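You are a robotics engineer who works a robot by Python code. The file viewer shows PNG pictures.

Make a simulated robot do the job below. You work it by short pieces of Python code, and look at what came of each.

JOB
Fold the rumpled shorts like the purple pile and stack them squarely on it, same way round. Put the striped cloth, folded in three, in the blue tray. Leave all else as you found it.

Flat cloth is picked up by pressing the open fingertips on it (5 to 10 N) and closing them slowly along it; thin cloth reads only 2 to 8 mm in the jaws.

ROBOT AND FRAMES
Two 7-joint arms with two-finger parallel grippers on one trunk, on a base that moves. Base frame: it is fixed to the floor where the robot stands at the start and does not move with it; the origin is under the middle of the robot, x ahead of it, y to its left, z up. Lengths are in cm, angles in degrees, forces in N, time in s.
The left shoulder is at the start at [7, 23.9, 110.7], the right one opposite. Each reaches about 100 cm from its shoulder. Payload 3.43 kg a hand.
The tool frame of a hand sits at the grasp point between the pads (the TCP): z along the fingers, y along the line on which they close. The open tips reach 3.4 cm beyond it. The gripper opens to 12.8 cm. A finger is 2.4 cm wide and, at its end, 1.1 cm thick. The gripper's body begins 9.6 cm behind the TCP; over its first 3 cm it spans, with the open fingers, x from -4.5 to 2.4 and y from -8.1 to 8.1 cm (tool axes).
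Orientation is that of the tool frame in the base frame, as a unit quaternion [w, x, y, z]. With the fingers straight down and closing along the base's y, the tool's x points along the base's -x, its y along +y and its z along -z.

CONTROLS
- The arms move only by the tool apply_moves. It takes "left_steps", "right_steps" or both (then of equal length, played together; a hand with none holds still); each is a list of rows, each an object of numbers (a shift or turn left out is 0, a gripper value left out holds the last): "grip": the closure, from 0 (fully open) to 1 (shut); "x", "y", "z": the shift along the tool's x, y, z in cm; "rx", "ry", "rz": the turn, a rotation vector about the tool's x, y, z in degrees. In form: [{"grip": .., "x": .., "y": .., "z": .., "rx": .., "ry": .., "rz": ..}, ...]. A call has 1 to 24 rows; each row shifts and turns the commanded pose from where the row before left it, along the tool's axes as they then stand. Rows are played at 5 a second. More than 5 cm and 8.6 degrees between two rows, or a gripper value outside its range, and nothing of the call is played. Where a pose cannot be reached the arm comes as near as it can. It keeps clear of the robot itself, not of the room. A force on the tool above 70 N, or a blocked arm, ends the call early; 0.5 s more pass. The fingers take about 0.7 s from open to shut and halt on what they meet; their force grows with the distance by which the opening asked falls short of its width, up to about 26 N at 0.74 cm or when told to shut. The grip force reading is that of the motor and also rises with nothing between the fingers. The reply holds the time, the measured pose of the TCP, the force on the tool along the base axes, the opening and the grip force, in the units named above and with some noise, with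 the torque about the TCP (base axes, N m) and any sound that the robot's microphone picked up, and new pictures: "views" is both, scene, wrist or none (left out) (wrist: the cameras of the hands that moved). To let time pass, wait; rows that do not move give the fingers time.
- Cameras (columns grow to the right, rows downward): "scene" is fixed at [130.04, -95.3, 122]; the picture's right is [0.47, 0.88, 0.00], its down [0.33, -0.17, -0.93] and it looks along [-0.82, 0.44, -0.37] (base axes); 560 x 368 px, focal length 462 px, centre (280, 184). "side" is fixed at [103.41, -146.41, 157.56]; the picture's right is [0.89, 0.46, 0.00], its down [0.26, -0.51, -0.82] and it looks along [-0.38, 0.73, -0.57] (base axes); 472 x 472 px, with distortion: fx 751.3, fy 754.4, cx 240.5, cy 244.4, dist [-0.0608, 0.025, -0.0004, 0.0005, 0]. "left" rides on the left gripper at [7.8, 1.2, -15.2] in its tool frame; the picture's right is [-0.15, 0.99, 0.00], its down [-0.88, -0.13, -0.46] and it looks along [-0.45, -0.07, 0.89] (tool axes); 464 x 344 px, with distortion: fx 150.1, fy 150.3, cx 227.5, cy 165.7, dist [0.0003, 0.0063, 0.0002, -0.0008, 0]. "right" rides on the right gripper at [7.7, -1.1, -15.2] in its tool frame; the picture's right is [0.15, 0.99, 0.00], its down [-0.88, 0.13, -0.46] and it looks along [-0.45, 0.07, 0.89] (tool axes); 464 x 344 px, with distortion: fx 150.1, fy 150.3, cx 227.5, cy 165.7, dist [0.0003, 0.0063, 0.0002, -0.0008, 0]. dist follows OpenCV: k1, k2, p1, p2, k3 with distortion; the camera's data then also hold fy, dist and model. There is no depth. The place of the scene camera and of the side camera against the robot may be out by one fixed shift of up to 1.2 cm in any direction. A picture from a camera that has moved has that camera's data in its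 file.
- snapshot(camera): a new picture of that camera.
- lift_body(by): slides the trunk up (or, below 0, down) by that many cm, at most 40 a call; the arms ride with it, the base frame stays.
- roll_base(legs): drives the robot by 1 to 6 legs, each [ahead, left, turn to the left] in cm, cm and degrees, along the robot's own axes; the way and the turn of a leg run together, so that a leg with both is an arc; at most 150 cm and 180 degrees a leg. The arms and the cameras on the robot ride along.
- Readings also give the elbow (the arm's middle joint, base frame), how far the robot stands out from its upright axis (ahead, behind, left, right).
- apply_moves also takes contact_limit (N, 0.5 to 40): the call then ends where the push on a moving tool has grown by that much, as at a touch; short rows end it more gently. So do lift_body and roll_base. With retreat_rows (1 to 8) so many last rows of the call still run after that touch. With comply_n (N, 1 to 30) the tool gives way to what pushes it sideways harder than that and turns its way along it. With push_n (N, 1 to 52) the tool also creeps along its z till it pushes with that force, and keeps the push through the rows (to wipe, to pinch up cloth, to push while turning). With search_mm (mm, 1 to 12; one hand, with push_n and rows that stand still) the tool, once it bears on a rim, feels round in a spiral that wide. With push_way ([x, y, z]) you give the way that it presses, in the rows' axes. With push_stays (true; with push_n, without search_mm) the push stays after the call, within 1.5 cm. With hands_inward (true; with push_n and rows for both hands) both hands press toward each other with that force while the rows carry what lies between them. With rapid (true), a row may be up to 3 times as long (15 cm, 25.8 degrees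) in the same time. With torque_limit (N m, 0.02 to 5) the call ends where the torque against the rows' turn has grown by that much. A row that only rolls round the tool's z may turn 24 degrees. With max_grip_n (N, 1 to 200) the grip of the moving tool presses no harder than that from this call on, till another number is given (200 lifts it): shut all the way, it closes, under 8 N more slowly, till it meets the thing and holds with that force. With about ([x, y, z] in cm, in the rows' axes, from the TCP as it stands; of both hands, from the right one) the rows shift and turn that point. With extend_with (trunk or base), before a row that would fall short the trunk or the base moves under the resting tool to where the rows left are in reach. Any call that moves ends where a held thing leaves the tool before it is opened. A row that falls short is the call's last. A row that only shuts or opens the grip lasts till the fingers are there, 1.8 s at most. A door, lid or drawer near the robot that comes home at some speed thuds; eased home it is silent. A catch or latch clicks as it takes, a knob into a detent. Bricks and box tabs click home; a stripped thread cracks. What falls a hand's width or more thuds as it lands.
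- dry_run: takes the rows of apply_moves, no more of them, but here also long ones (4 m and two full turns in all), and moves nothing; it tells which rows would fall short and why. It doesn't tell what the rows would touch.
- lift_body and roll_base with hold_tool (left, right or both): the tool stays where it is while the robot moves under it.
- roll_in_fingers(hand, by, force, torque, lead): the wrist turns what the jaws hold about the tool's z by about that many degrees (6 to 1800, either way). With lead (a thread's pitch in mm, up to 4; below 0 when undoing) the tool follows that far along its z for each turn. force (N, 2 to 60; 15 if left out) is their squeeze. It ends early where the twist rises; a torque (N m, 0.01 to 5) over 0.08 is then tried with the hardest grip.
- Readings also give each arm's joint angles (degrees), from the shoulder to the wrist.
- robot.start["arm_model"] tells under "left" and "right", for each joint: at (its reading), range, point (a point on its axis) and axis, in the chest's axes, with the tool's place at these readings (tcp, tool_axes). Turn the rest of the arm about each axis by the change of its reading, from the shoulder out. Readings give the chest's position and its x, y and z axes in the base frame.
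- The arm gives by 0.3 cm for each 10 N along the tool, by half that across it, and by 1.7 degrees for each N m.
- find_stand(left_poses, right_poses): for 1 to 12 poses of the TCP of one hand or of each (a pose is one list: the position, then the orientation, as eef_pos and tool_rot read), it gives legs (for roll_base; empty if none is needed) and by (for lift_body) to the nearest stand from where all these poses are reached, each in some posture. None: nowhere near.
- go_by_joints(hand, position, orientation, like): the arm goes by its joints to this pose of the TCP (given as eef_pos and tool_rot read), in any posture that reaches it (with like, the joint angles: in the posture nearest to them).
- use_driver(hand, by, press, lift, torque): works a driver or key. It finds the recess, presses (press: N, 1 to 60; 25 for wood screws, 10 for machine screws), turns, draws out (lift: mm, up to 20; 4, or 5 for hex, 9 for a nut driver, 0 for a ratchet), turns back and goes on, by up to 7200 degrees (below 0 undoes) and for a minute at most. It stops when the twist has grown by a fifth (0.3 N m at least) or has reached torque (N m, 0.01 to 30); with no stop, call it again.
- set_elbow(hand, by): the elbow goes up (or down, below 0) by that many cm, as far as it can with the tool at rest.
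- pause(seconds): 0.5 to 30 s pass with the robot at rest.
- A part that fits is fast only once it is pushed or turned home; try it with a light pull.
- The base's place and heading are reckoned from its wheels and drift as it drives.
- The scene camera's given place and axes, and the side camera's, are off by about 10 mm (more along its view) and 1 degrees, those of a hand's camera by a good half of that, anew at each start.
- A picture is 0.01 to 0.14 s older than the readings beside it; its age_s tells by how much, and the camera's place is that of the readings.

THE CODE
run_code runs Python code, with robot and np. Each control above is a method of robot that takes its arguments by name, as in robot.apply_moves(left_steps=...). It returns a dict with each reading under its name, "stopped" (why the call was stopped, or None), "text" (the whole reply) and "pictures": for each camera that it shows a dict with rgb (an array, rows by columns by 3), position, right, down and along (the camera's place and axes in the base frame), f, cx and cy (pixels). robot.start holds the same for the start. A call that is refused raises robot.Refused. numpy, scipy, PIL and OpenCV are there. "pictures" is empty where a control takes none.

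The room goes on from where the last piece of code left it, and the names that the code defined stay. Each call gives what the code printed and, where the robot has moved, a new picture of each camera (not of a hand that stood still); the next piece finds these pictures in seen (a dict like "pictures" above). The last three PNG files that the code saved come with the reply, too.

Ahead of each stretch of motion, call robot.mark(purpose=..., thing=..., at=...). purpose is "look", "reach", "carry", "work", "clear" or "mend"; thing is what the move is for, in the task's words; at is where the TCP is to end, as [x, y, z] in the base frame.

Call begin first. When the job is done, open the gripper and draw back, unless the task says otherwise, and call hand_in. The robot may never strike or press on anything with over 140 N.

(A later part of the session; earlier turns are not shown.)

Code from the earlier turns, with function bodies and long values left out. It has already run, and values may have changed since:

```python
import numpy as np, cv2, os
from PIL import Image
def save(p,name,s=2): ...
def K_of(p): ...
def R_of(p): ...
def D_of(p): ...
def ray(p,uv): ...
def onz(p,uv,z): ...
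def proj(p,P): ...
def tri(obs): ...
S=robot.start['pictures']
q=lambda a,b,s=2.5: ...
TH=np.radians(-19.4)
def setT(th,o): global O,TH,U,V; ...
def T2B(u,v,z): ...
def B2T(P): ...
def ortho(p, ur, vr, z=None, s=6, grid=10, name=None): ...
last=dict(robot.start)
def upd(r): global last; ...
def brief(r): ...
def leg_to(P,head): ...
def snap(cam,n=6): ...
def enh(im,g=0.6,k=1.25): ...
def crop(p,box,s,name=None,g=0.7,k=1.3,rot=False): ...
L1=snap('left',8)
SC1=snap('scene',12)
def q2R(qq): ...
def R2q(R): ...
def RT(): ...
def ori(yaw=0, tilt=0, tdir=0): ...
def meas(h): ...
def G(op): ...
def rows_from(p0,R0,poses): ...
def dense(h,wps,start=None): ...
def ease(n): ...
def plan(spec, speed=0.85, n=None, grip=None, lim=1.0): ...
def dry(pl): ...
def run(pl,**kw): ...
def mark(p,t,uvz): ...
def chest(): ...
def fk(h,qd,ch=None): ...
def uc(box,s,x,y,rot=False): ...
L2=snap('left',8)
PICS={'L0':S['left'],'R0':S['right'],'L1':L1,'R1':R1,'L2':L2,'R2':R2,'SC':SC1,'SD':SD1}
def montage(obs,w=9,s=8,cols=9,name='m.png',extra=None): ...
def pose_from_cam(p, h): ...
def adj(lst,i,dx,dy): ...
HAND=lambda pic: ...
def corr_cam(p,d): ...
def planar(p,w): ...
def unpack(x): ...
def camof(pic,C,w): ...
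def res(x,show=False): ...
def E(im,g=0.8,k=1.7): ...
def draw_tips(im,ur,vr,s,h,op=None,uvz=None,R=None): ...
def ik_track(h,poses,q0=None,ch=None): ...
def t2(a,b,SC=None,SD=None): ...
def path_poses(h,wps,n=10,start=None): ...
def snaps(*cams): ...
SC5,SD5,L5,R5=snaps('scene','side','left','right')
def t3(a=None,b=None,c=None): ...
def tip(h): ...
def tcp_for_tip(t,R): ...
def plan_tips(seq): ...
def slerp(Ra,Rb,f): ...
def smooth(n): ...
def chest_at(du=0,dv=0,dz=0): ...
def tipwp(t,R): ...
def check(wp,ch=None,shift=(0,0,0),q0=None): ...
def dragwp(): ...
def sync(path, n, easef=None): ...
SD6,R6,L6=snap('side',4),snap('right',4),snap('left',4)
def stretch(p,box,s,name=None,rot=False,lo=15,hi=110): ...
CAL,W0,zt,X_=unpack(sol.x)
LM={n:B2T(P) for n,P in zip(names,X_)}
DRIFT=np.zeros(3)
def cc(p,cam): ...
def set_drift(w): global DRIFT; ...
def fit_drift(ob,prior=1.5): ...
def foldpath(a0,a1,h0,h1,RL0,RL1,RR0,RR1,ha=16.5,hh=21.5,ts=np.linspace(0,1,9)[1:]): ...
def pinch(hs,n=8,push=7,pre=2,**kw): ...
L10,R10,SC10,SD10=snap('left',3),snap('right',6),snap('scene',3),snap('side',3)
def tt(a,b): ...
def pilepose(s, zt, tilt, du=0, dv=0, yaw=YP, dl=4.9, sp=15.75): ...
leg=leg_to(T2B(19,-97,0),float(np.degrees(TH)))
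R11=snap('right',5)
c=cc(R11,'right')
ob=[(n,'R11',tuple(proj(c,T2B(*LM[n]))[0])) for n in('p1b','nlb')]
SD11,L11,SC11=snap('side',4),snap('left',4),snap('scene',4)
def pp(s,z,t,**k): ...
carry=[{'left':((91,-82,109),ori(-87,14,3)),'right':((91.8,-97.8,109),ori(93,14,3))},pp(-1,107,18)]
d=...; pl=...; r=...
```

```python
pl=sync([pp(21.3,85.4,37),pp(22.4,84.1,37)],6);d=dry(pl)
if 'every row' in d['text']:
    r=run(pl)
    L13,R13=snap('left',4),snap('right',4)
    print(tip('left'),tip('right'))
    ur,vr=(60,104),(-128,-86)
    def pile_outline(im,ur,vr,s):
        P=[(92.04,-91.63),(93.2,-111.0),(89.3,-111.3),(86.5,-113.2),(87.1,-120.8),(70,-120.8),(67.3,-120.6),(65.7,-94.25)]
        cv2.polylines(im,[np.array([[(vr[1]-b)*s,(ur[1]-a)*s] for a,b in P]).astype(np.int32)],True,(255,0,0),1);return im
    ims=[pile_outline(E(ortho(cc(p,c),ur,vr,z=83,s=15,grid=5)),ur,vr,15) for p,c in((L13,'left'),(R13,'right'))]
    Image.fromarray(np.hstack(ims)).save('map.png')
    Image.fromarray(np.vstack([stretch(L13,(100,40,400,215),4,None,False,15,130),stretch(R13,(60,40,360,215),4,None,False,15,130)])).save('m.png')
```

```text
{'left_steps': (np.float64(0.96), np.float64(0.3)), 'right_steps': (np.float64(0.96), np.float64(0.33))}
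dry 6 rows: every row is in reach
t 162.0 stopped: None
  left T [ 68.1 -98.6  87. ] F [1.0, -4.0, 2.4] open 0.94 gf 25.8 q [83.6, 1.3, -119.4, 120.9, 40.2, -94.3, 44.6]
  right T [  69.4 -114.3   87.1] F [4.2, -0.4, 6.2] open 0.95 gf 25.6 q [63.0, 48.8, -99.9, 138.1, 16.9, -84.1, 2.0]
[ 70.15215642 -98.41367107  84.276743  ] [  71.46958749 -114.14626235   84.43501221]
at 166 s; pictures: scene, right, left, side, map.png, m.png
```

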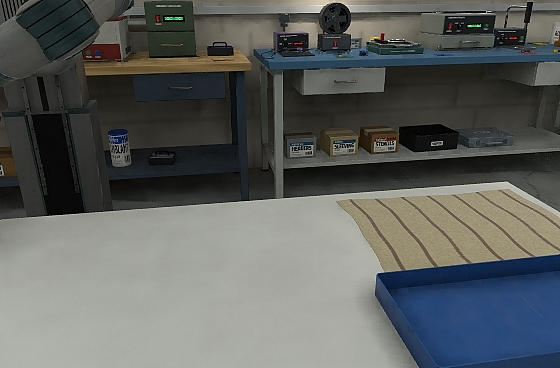

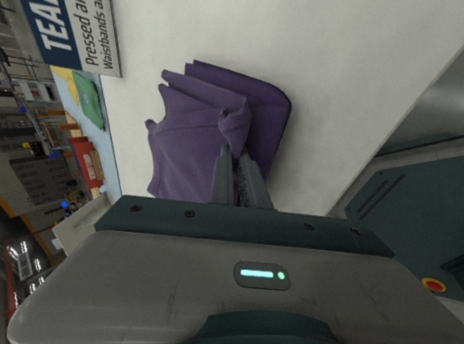

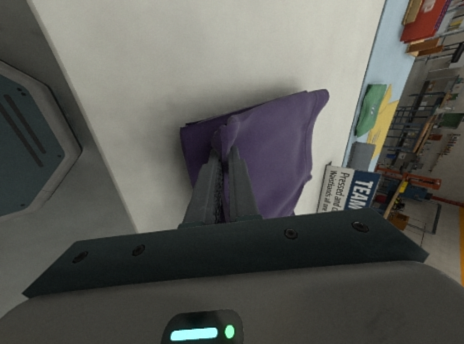

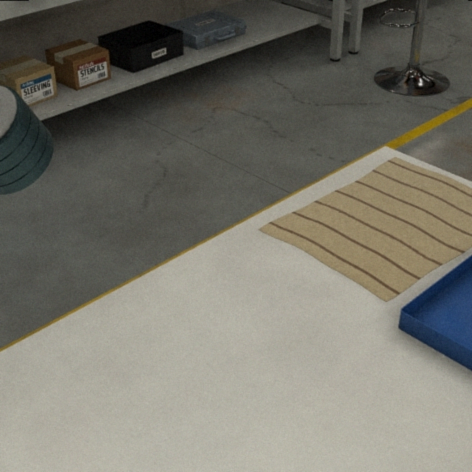

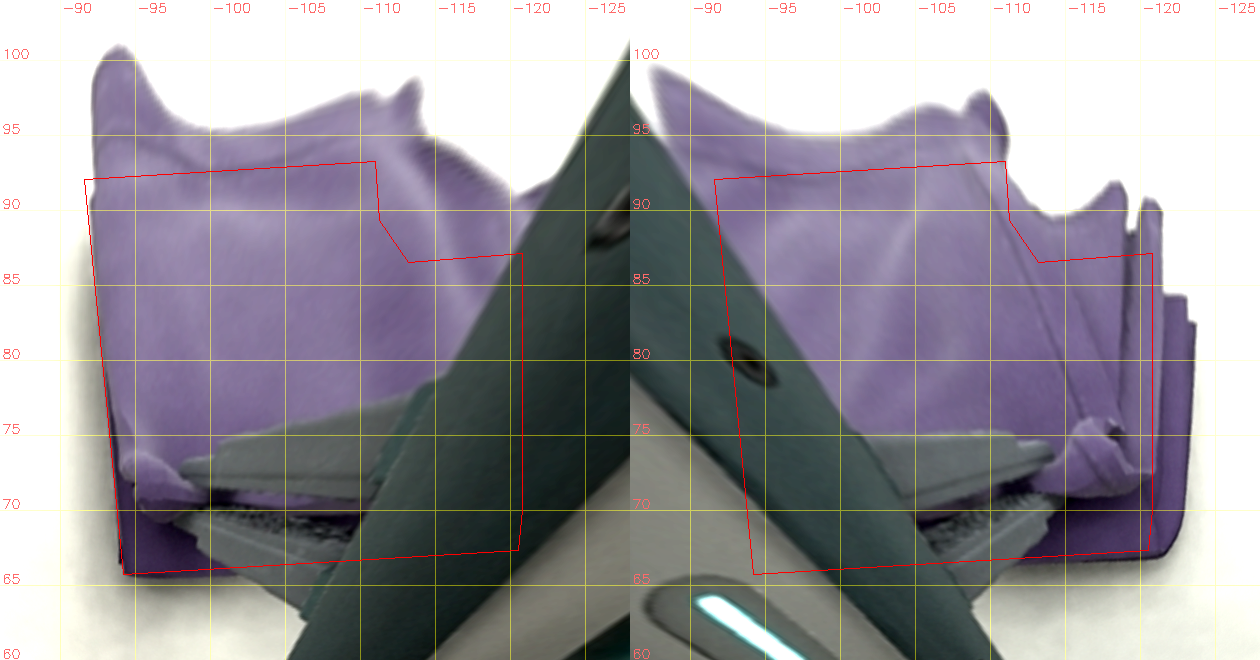

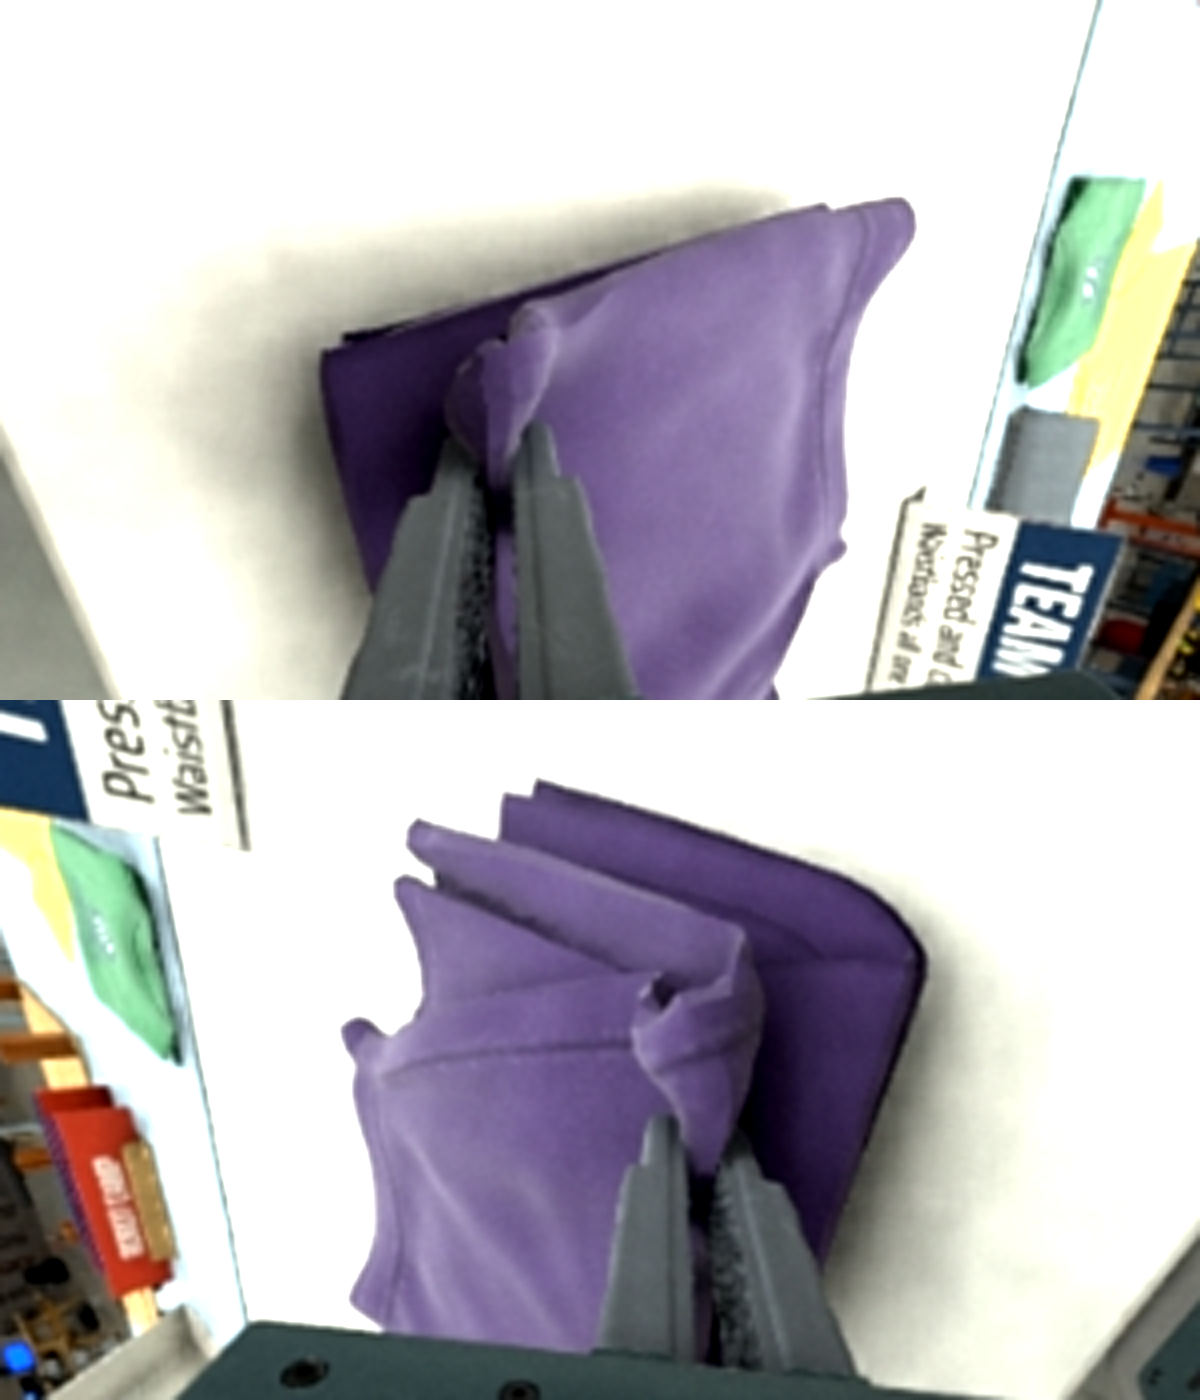

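```python
cl,cr=cc(L13,'left'),cc(R13,'right')
for n,a,b in [('waist right',(310.5,176.8),(146.5,122.5)),('waist left',(327.5,93.8),(148,190))]:
    X,e=tri([(cl,a),(cr,b)]);print(n,B2T(X).round(1),e)
for z in(81,81.5,82,82.5,83): print(z,'nl',B2T(onz(cl,(180.5,127.5),z)).round(1),'p3',B2T(onz(cr,(186,63.7),z)).round(1),'p4',B2T(onz(cr,(194.3,60),z)).round(1),'wl?',B2T(onz(cl,(306.3,91.3),z)).round(1))
for z in(83,84,85): print(z,'hems',B2T(onz(cr,(162,72),z)).round(1),B2T(onz(cr,(159,85),z)).round(1))
```

```text
waist right [  93.9 -110.9   84.7] [array([-0.5, -0. ]), array([-0.6, -0. ])]
waist left [ 93.6 -92.9  85.5] [array([-0.6,  0.1]), array([-0.4,  0.1])]
81 nl [ 66.5 -94.6  81. ] p3 [  86.6 -123.1   81. ] p4 [  84.6 -123.8   81. ] wl? [ 94.7 -92.2  81. ]
81.5 nl [ 66.4 -94.5  81.5] p3 [  86.  -123.    81.5] p4 [  84.1 -123.8   81.5] wl? [ 93.8 -92.2  81.5]
82 nl [ 66.2 -94.4  82. ] p3 [  85.4 -123.    82. ] p4 [  83.5 -123.7   82. ] wl? [ 92.8 -92.2  82. ]
82.5 nl [ 66.  -94.3  82.5] p3 [  84.7 -123.    82.5] p4 [  82.9 -123.7   82.5] wl? [ 91.9 -92.2  82.5]
83 nl [ 65.8 -94.2  83. ] p3 [  84.1 -123.    83. ] p4 [  82.3 -123.7   83. ] wl? [ 90.9 -92.2  83. ]
83 hems [  90.5 -121.    83. ] [  91.5 -118.7   83. ]
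84 hems [  88.9 -121.1   84. ] [  89.8 -118.9   84. ]
85 hems [  87.2 -121.1   85. ] [  88.1 -119.1   85. ]
at 166 s; pictures: none, as the robot has not moved
```

```python
def ppo(s,z,t,op): 
    w=pp(s,z,t);return {h:(*w[h],op) for h in w}
pl=sync([pp(23.1,84.8,37)],2);r=run(pl)
path=[ppo(23.6,85.5,36,3.0),ppo(25.2,86.4,33,5.5),ppo(25.8,88.5,28,6.5),ppo(24,95,15,6.5)]
pl=sync(path,10);d=dry(pl)
if 'every row' in d['text']:
    mark('clear','folded shorts on the purple pile',(68,-106,98))
    r=run(pl)
    L14,R14=snap('left',4),snap('right',4)
    def pile_outline(im,ur,vr,s):
        P=[(91.75,-92.0),(92.9,-110.9),(89.1,-111.15),(86.4,-113.0),(87.0,-120.5),(70.2,-120.5),(67.5,-120.3),(66.05,-94.15)]
        cv2.polylines(im,[np.array([[(vr[1]-b)*s,(ur[1]-a)*s] for a,b in P]).astype(np.int32)],True,(255,0,0),1);return im
    ims=[pile_outline(E(ortho(cc(p,c),ur,vr,z=84.5,s=15,grid=5)),ur,vr,15) for p,c in((L14,'left'),(R14,'right'))]
    Image.fromarray(np.hstack(ims)).save('map.png')
    Image.fromarray(np.vstack([stretch(L14,(130,60,400,220),4.5,None,False,15,130),stretch(R14,(60,60,330,220),4.5,None,False,15,130)])).save('m.png')
```

```text
{'left_steps': (np.float64(0.48), np.float64(0.2)), 'right_steps': (np.float64(0.46), np.float64(0.56))}
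t 169.9 stopped: None
  left T [ 67.2 -98.7  87.4] F [0.6, -3.7, -1.1] open 0.9 gf 25.5 q [83.5, 0.8, -118.6, 121.8, 41.4, -95.7, 45.3]
  right T [  68.5 -114.4   87.3] F [2.9, 0.8, 2.8] open 0.94 gf 24.7 q [63.3, 49.1, -99.6, 139.2, 18.9, -84.9, 1.9]
{'left_steps': (np.float64(1.59), np.float64(2.55)), 'right_steps': (np.float64(1.59), np.float64(2.55))}
dry 10 rows: every row is in reach
t 173.0 stopped: None
  left T [ 67.6 -98.6  98.2] F [-0.1, -0.7, -0.9] open 6.55 gf 0.0 q [92.9, 9.6, -100.2, 119.3, 74.1, -86.7, 26.2]
  right T [  68.7 -114.4   98.2] F [-0.3, 0.3, -0.2] open 6.58 gf 0.1 q [81.9, 47.7, -88.4, 134.7, 68.4, -88.8, -8.0]
at 173 s; pictures: scene, right, left, side, map.png, m.png
```

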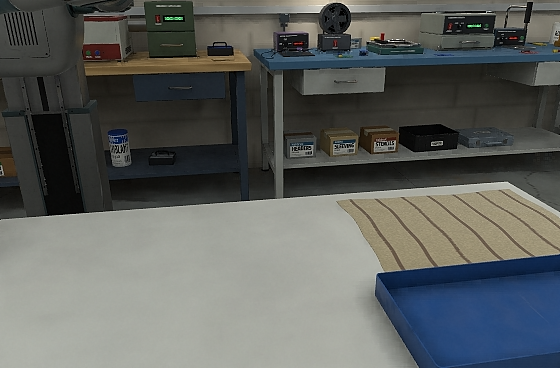

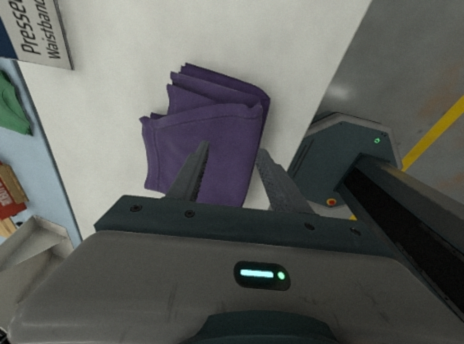

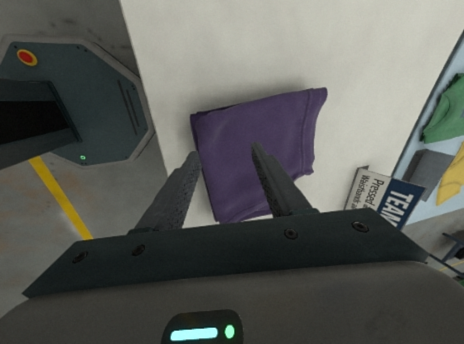

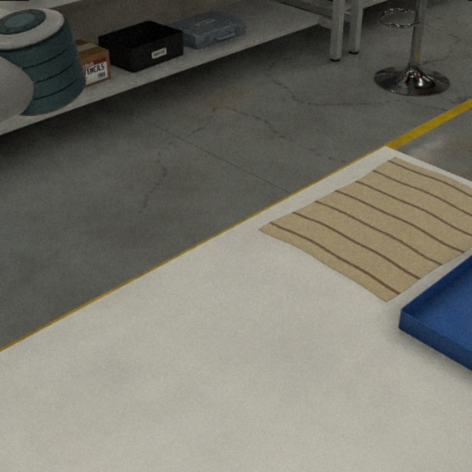

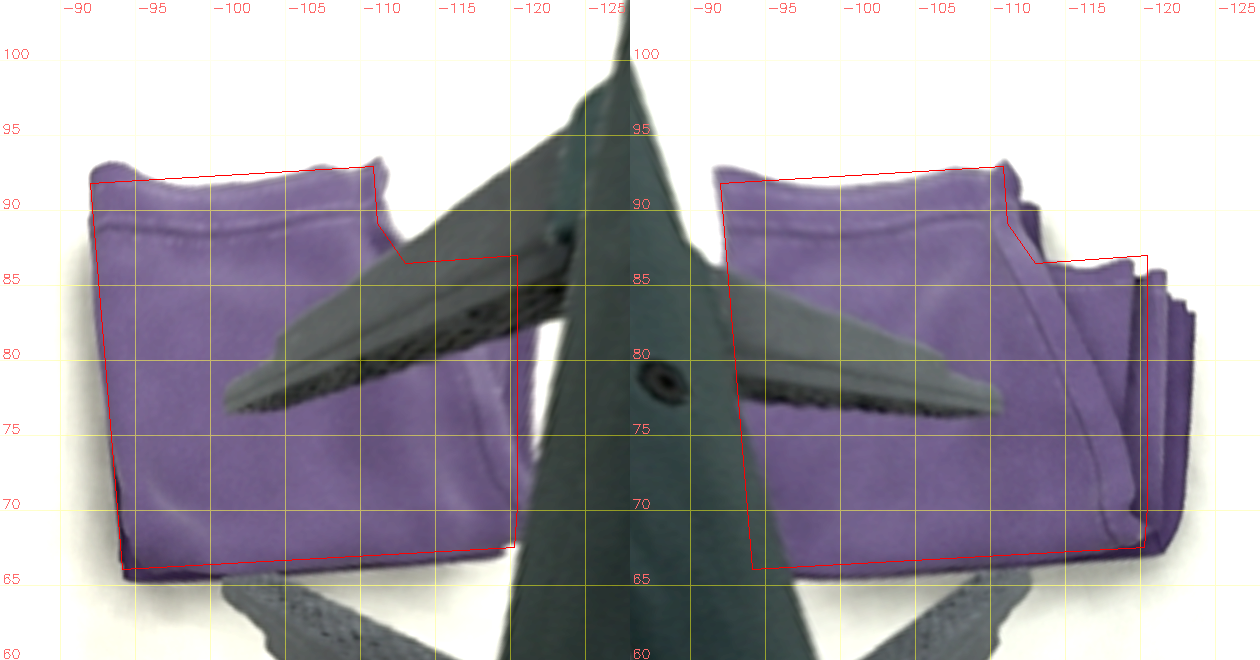

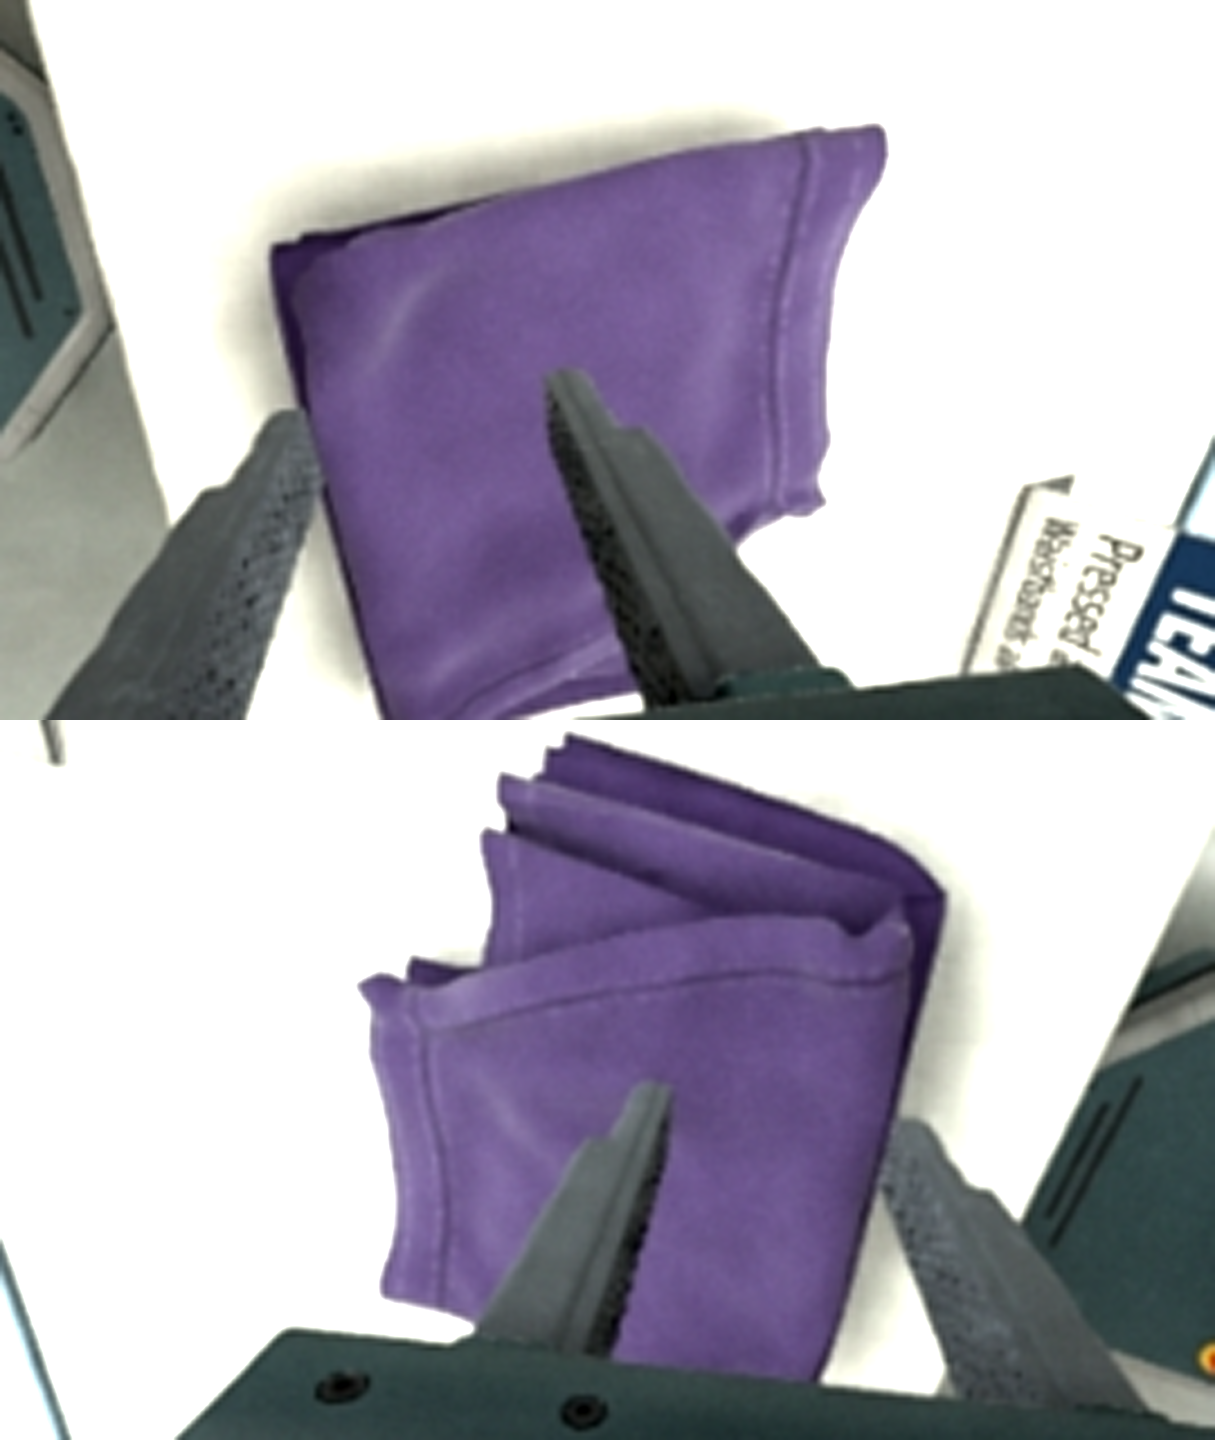

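```python
Dsave=DRIFT.copy();set_drift([0,0,0])
L0c=planar(cc(S['left'],'left'),W0)
ur,vr=(55,135),(-35,35)
ims=[E(ortho(p,ur,vr,z=z,s=6.5,grid=5),0.8,1.3) for p,z in((L0c,79.9),(cc(L1,'left'),83.5),(cc(L6,'left'),83.5),(cc(L10,'left'),83.5),(cc(SC1,'scene'),83.5),(cc(L2,'left'),83.5))]
set_drift(Dsave)
ims[3]=E(ortho(cc(R5,'right'),ur,vr,z=83.5,s=6.5,grid=5),0.8,1.3)
Image.fromarray(np.vstack([np.hstack(ims[:3]),np.hstack(ims[3:])])).save('map.png')
```

```text
at 173 s; pictures: map.png
```

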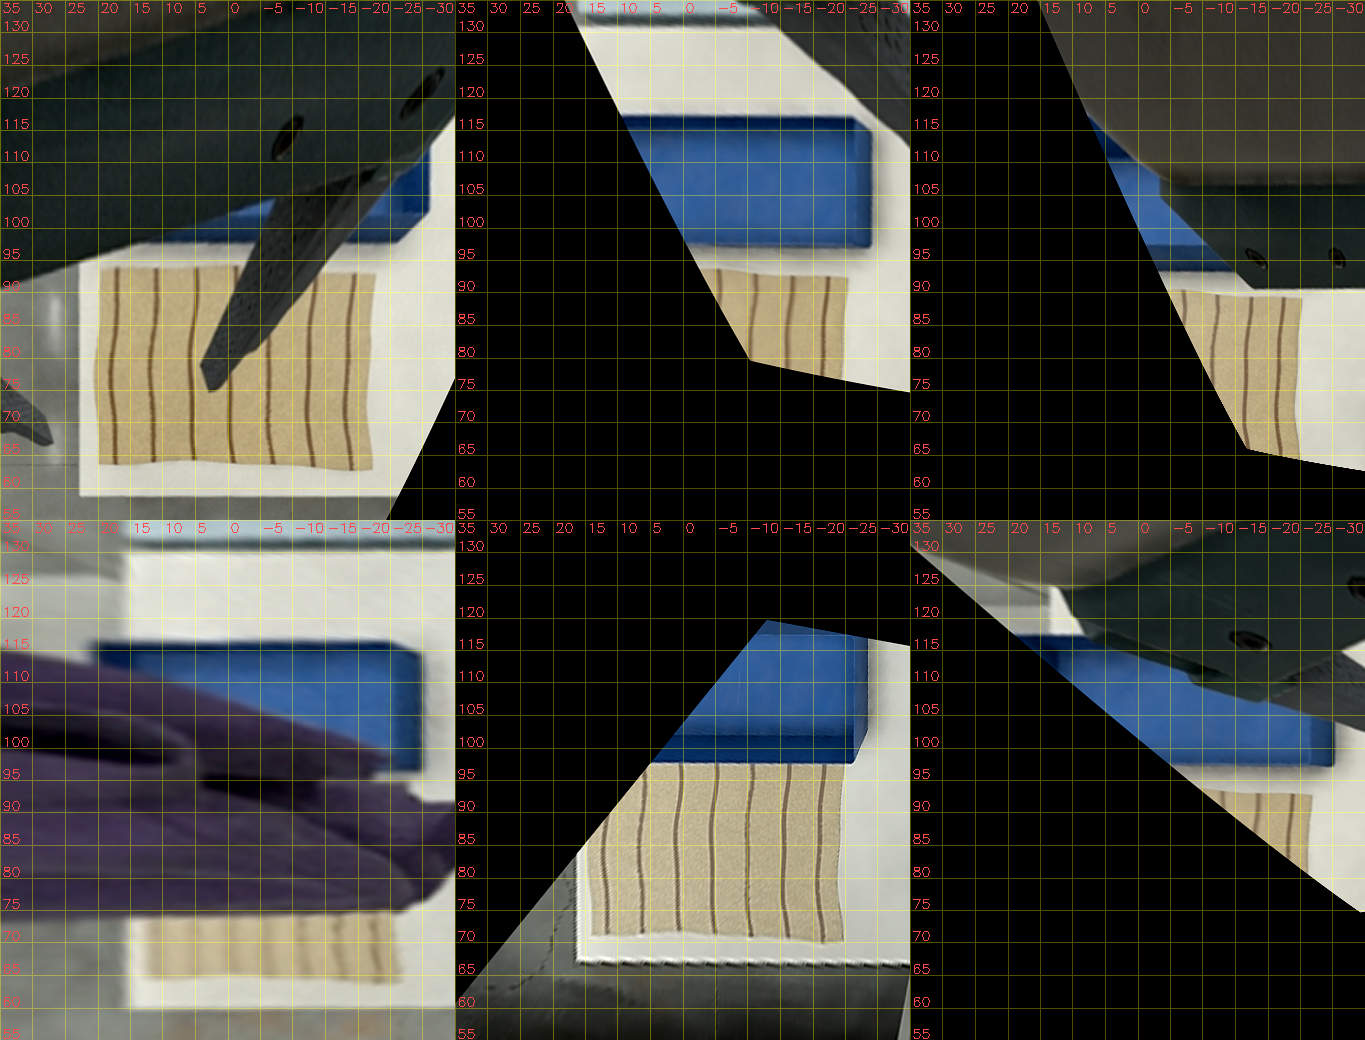

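```python
mark('reach','near corners of the striped cloth',(68,-1,94))
leg=leg_to(T2B(26,-1,0),float(np.degrees(TH)));print(leg)
r=upd(robot.roll_base(legs=[leg]));brief(r);print(r['robot x, y, heading'],B2T([*last['robot x, y, heading'][:2],0]))
L15,R15=snap('left',3),snap('right',3)
pl=sync([{'left':((70,17,92),ori(-90),4.5),'right':((70,-19.5,92),ori(90),4.5)}],8);d=dry(pl)
if 'every row' in d['text']: r=run(pl)
L16,R16,SC16,SD16=snap('left',5),snap('right',5),snap('scene',3),snap('side',3)
ur,vr=(55,122),(-32,30)
ims=[E(ortho(cc(p,c),ur,vr,z=80,s=7.3,grid=5),0.8,1.3) for p,c in((L16,'left'),(R16,'right'),(SD16,'side'),(L15,'left'),(R15,'right'),(SC16,'scene'))]
Image.fromarray(np.vstack([np.hstack(ims[:3]),np.hstack(ims[3:])])).save('map.png')
```

```text
[6.279162924024709, 93.44108841734958, 0.4394762928844145]
t 177.9 stopped: None
  left T [ 75.6 -11.3  98.3] F [0.0, -0.9, -0.4] open 6.55 gf 0.0 q [92.9, 9.5, -100.2, 119.3, 74.1, -86.8, 26.3]
  right T [ 76.1 -27.   98.2] F [0.5, -0.3, 0.3] open 6.58 gf 0.1 q [81.8, 47.7, -88.4, 134.6, 68.3, -88.8, -8.0]
[25.5, -13.44, -21.7] [27.79346726 -4.84581913  0.        ]
{'left_steps': (np.float64(4.15), np.float64(2.15)), 'right_steps': (np.float64(1.44), np.float64(2.1))}
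dry 8 rows: every row is in reach
t 180.8 stopped: None
  left T [70.  17.1 95.4] F [0.1, 0.3, 0.4] open 4.66 gf 0.0 q [92.1, 53.8, -105.8, 138.5, 80.1, -79.7, -1.4]
  right T [ 70.1 -19.4  95.4] F [1.1, -0.5, 0.0] open 4.69 gf 0.1 q [78.8, 35.6, -88.8, 132.1, 79.6, -92.4, 3.2]
at 181 s; pictures: scene, right, left, side, map.png
```

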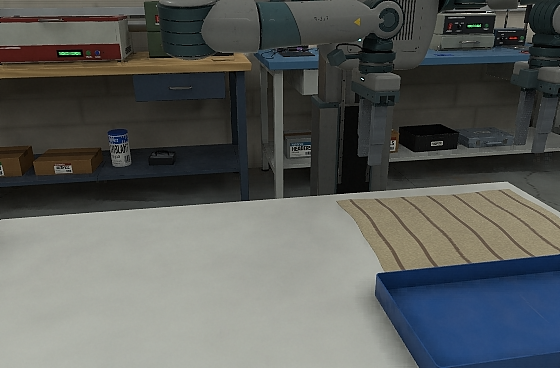

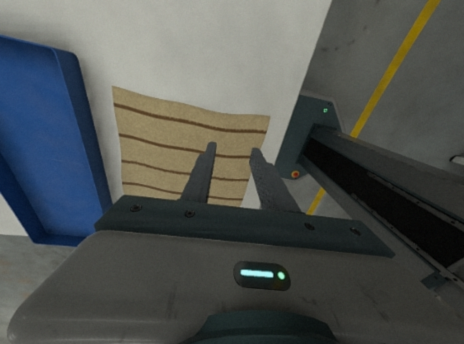

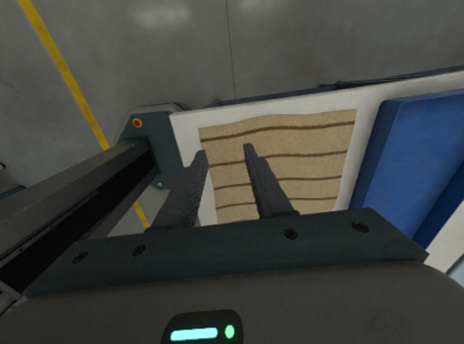

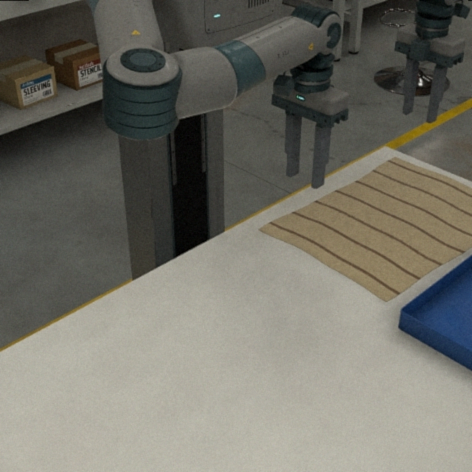

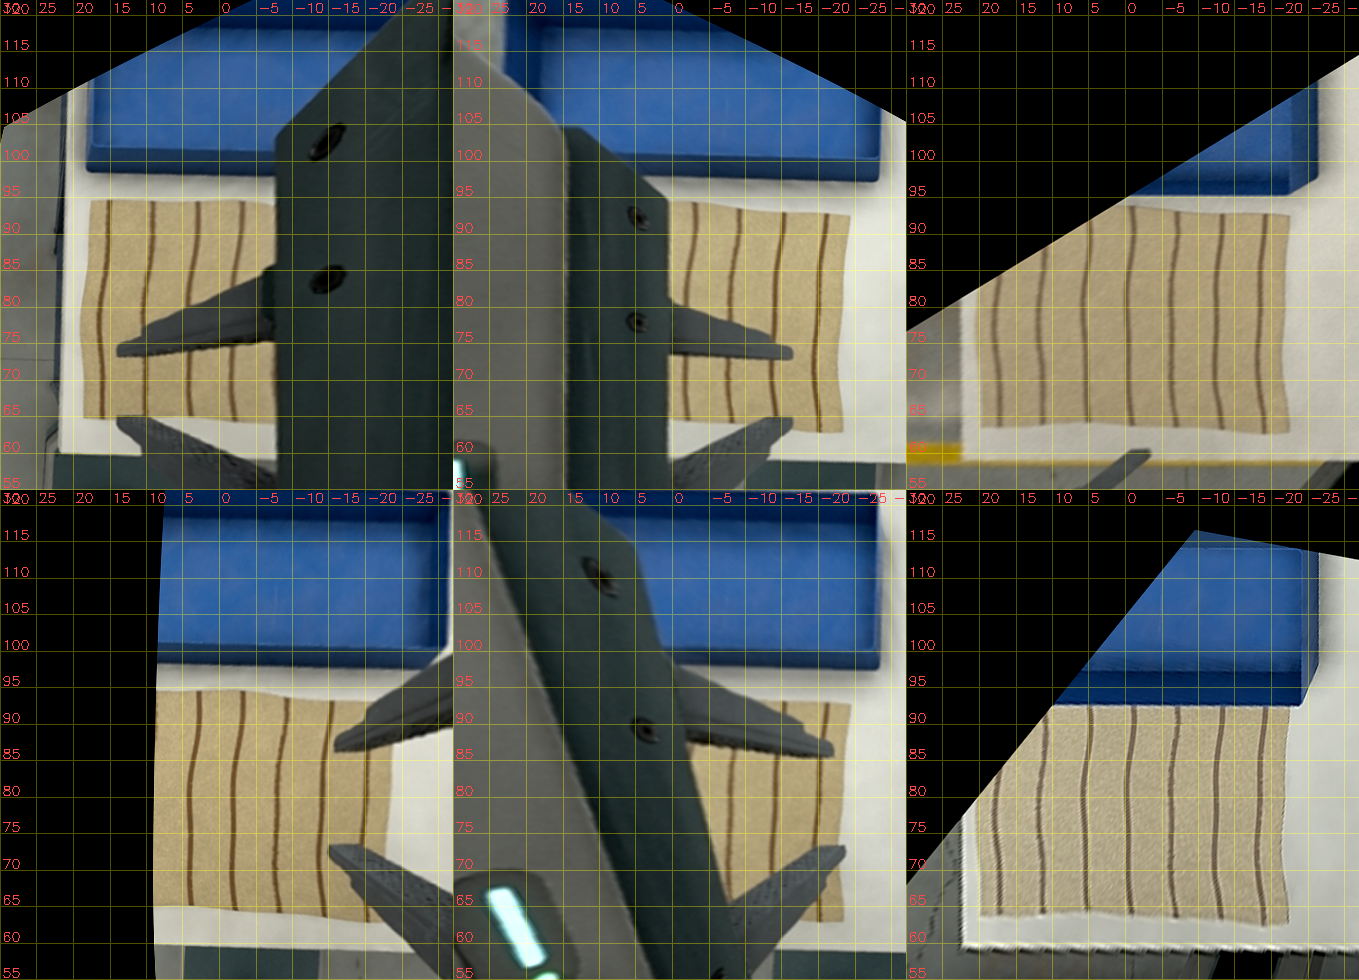

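```python
def subpix(p,uv,w=4):
    a=p['f32'];g=(a[...,2]*1.5-a[...,0]*0.5).astype(np.float32)
    c=np.array([[uv]],np.float32);cv2.cornerSubPix(g,c,(w,w),(-1,-1),(3,40,0.01));return tuple(float(x) for x in c[0,0])
PICS.update(L16=L16,R16=R16)
ob=[('cA','R16',subpix(R16,(270,117))),('cC','R16',subpix(R16,(112,85.5))),('cB','L16',subpix(L16,(198,128))),('tN','L16',subpix(L16,(170,113.5))),('cD','L16',subpix(L16,(357,109)))]
montage(ob,w=9,s=12,cols=5);print(ob)
fit_drift([(n,PICS[p],HAND(p),uv) for n,p,uv in ob[:4]],prior=3)
for n,p,uv in ob: print(n,B2T(onz(cc(PICS[p],HAND(p)),uv,79.95)).round(2))
print(tip('left'),tip('right'),B2T([*last['robot x, y, heading'][:2],0]))
ur,vr=(58,122),(-30,26)
ims=[E(ortho(cc(p,c),ur,vr,z=80,s=12,grid=5),0.8,1.3) for p,c in((L16,'left'),(R16,'right'))]
Image.fromarray(np.hstack(ims)).save('map.png')
ims=[E(ortho(cc(p,c),(92,122),vr,z=83.6,s=12,grid=5),0.8,1.6) for p,c in((L16,'left'),(R16,'right'))]
Image.fromarray(np.hstack(ims)).save('tray.png')
```

```text
[('cA', 'R16', (270.13580322265625, 115.8482437133789)), ('cC', 'R16', (111.55206298828125, 85.04803466796875)), ('cB', 'L16', (197.3818359375, 127.8316421508789)), ('tN', 'L16', (168.6468048095703, 114.86001586914062)), ('cD', 'L16', (356.5243835449219, 108.38764190673828))]
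drift [ 1.38  0.31 -2.04] res px [ 0.2  0.1 -0.4 -0.3 -0.2 -0.1 -0.2 -0.2]
cA [ 62.87 -22.16  79.95]
cC [ 92.57 -22.44  79.95]
cB [63.73 19.85 79.95]
tN [58.9  22.92 79.95]
cD [93.57 19.58 79.95]
[69.05001641 18.45830903 91.97001359] [ 70.02081108 -18.05988348  91.96006802] [27.38608543 -4.54819356  0.        ]
at 181 s; pictures: m.png, map.png, tray.png
```

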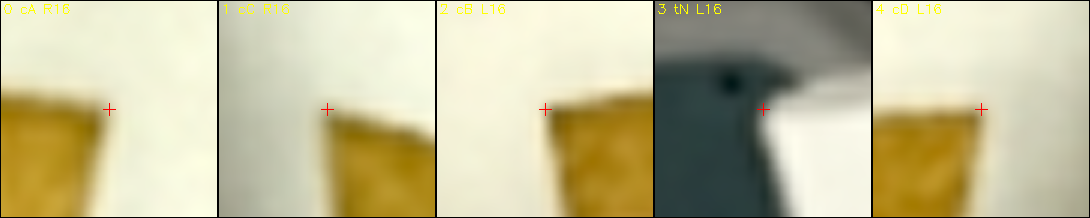

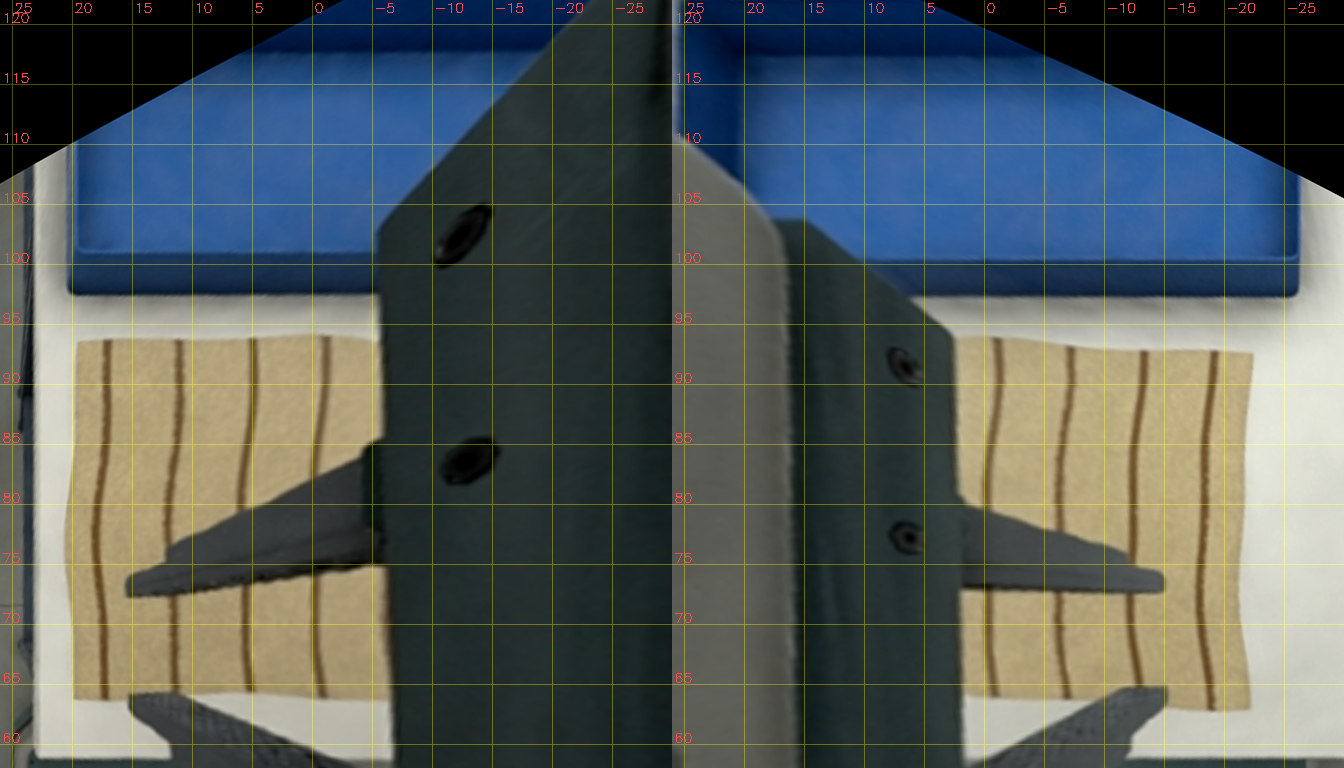

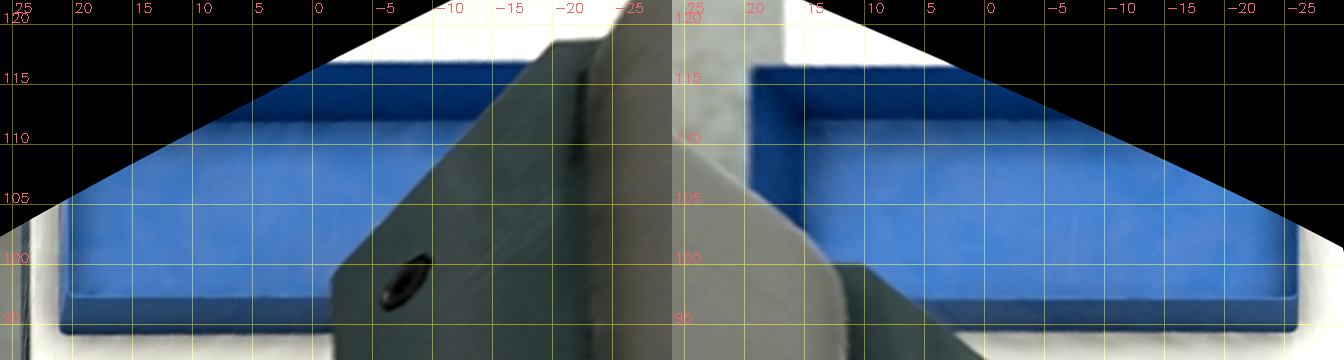

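```python
YC=1.2
RL,RR=ori(-90+YC),ori(90+YC)
eL,eR=63.7,62.87;vL,vR=18.1,-20.3;op=3.2;off=0.55+op/2
mark('reach','near corners of the striped cloth',(65.5,-1,83.4))
pl=sync([{'left':((eL+off+0.3,vL,84),RL,op),'right':((eR+off+0.3,vR,84),RR,op)},{'left':((eL+off,vL,80.9),RL,op),'right':((eR+off,vR,80.9),RR,op)}],7);d=dry(pl)
assert 'every row' in d['text']
r=run(pl)
r=upd(robot.apply_moves(left_steps=[dict(z=0.3)]*5,right_steps=[dict(z=0.3)]*5,contact_limit=4));brief(r)
print(tip('left'),tip('right'))
def pinch2(shift,n=7,push=7,pre=3):
    # shift: {hand: table direction (du,dv) of the finger that stays still}
    pl={}
    for h,dv in shift.items():
        o=last[h+'_opening'];g0=G(o);d=meas(h)[1].inv().apply(dv[0]*U+dv[1]*V);sy=float(np.sign(d[1])*np.hypot(*dv))
        pl[h+'_steps']=[dict()]*pre+[dict(grip=float(g0+(1-g0)*(i+1)/n),y=sy*(o-0.3)/2/n) for i in range(n)]+[dict(grip=1.0)]
    r=upd(robot.apply_moves(**pl,push_n=push));brief(r);return r
La,Ra=snap('left',2),snap('right',2)
r=pinch2({'left':(1,0),'right':(1,0)})
Lb,Rb=snap('left',3),snap('right',3);print(tip('left'),tip('right'))
Image.fromarray(np.vstack([np.hstack([crop(p,(170,100,300,200),5,g=0.8,k=1.4) for p in pr]) for pr in((La,Ra),(Lb,Rb))])).save('m.png')
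```

```text
{'left_steps': (np.float64(2.07), np.float64(0.08)), 'right_steps': (np.float64(2.3), np.float64(0.1))}
dry 7 rows: every row is in reach
t 182.8 stopped: None
  left T [65.8 18.1 84.3] F [0.2, 0.4, 0.4] open 3.24 gf 0.0 q [78.5, 51.6, -112.8, 137.1, 60.7, -74.5, 3.8]
  right T [ 65.  -20.3  84.4] F [0.9, 0.0, 1.1] open 3.18 gf 0.2 q [66.3, 39.4, -97.0, 134.8, 61.3, -87.5, 4.1]
t 184.3 stopped: stopped in row 5 (left hand): the force on the tool changed by as much as was asked; the commanded pose now lies on the row's line, as far along as the tool got
  left T [65.9 18.1 83.6] F [0.1, -0.2, 1.2] open 3.24 gf 0.1 q [77.6, 51.4, -112.9, 136.4, 59.9, -74.1, 3.5]
  right T [ 65.  -20.2  83.6] F [0.4, -0.8, 1.2] open 3.18 gf 0.2 q [65.5, 39.2, -97.4, 134.1, 60.3, -87.2, 3.8]
[65.92517679 18.09785975 80.2000068 ] [ 64.98420145 -20.24432898  80.2000068 ]
t 187.1 stopped: None
  left T [67.4 18.1 83.6] F [-1.9, -0.8, 5.4] open 0.0 gf 20.6 q [78.1, 51.0, -112.3, 134.1, 61.3, -73.5, 1.5]
  right T [ 66.4 -20.2  83.6] F [-1.1, 2.0, 7.4] open 0.82 gf 20.1 q [66.1, 39.2, -96.7, 131.8, 61.6, -86.1, 1.5]
[67.37491494 18.04926652 80.18006792] [ 66.34907104 -20.17912901  80.18008843]
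at 187 s; pictures: scene, right, left, side, m.png
```

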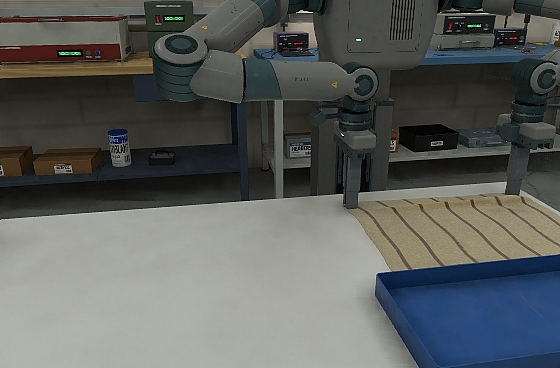

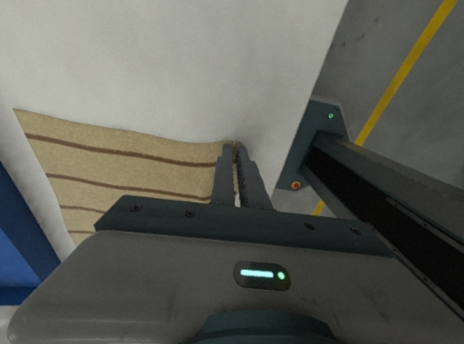

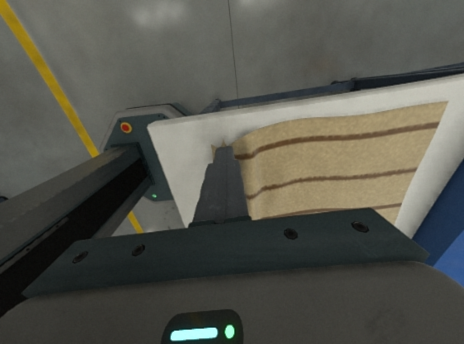

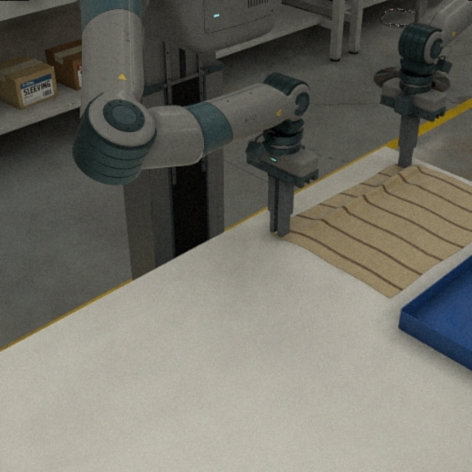

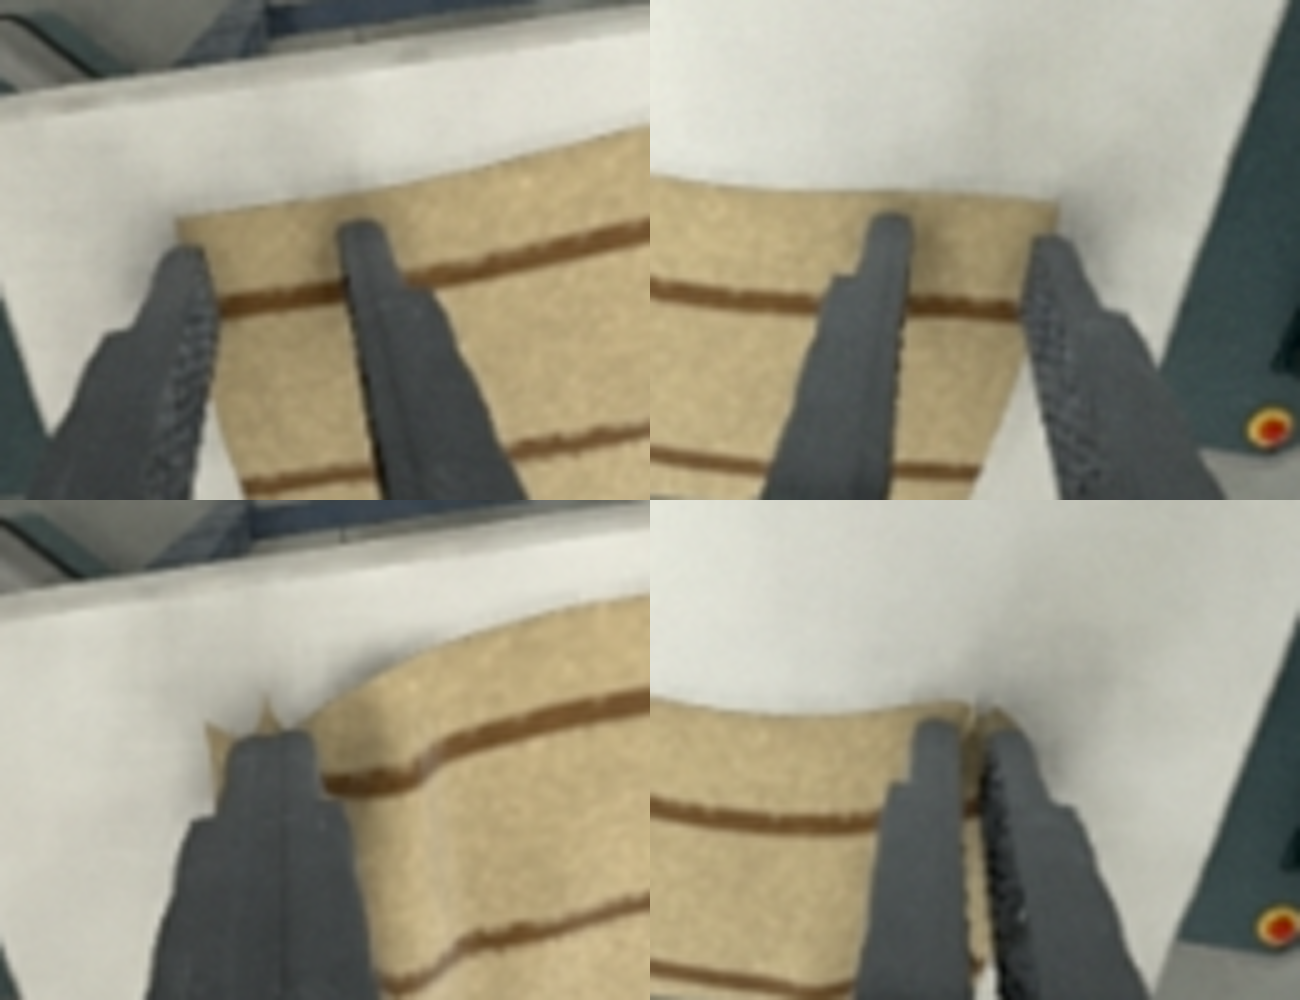

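```python
for h in('left','right'): print(h,'lean (u,v) deg',np.degrees([meas(h)[1].apply([0,0,1])@U,meas(h)[1].apply([0,0,1])@V]).round(2))
mark('mend','left near corner of the striped cloth',(66.8,18.1,84.6))
r=run(sync([{'left':((67.3,18.1,80.9),RL,1.0)},{'left':((66.9,18.1,81.6),RL,4.4)}],3))
Lc=snap('left',4)
ur,vr=(58,78),(4,26)
Image.fromarray(np.hstack([draw_tips(E(ortho(cc(Lc,'left'),ur,vr,z=80,s=32,grid=2),0.8,1.3),ur,vr,32,'left'),crop(Lc,(170,90,300,218),5,g=0.8,k=1.4)])).save('m.png')
```

```text
left lean (u,v) deg [ 0.35 -0.1 ]
right lean (u,v) deg [-0.16  0.38]
{'left_steps': (np.float64(0.53), np.float64(0.31))}
t 188.2 stopped: None
  left T [66.9 18.2 84.8] F [0.2, 0.3, -0.3] open 4.42 gf 0.1 q [79.2, 51.6, -111.6, 135.5, 63.2, -74.5, 2.0]
  right T [ 66.4 -20.2  83.6] F [-0.7, 1.0, 7.4] open 0.8 gf 19.6 q [66.1, 39.2, -96.8, 131.8, 61.6, -86.2, 1.5]
at 188 s; pictures: scene, left, side, m.png
```

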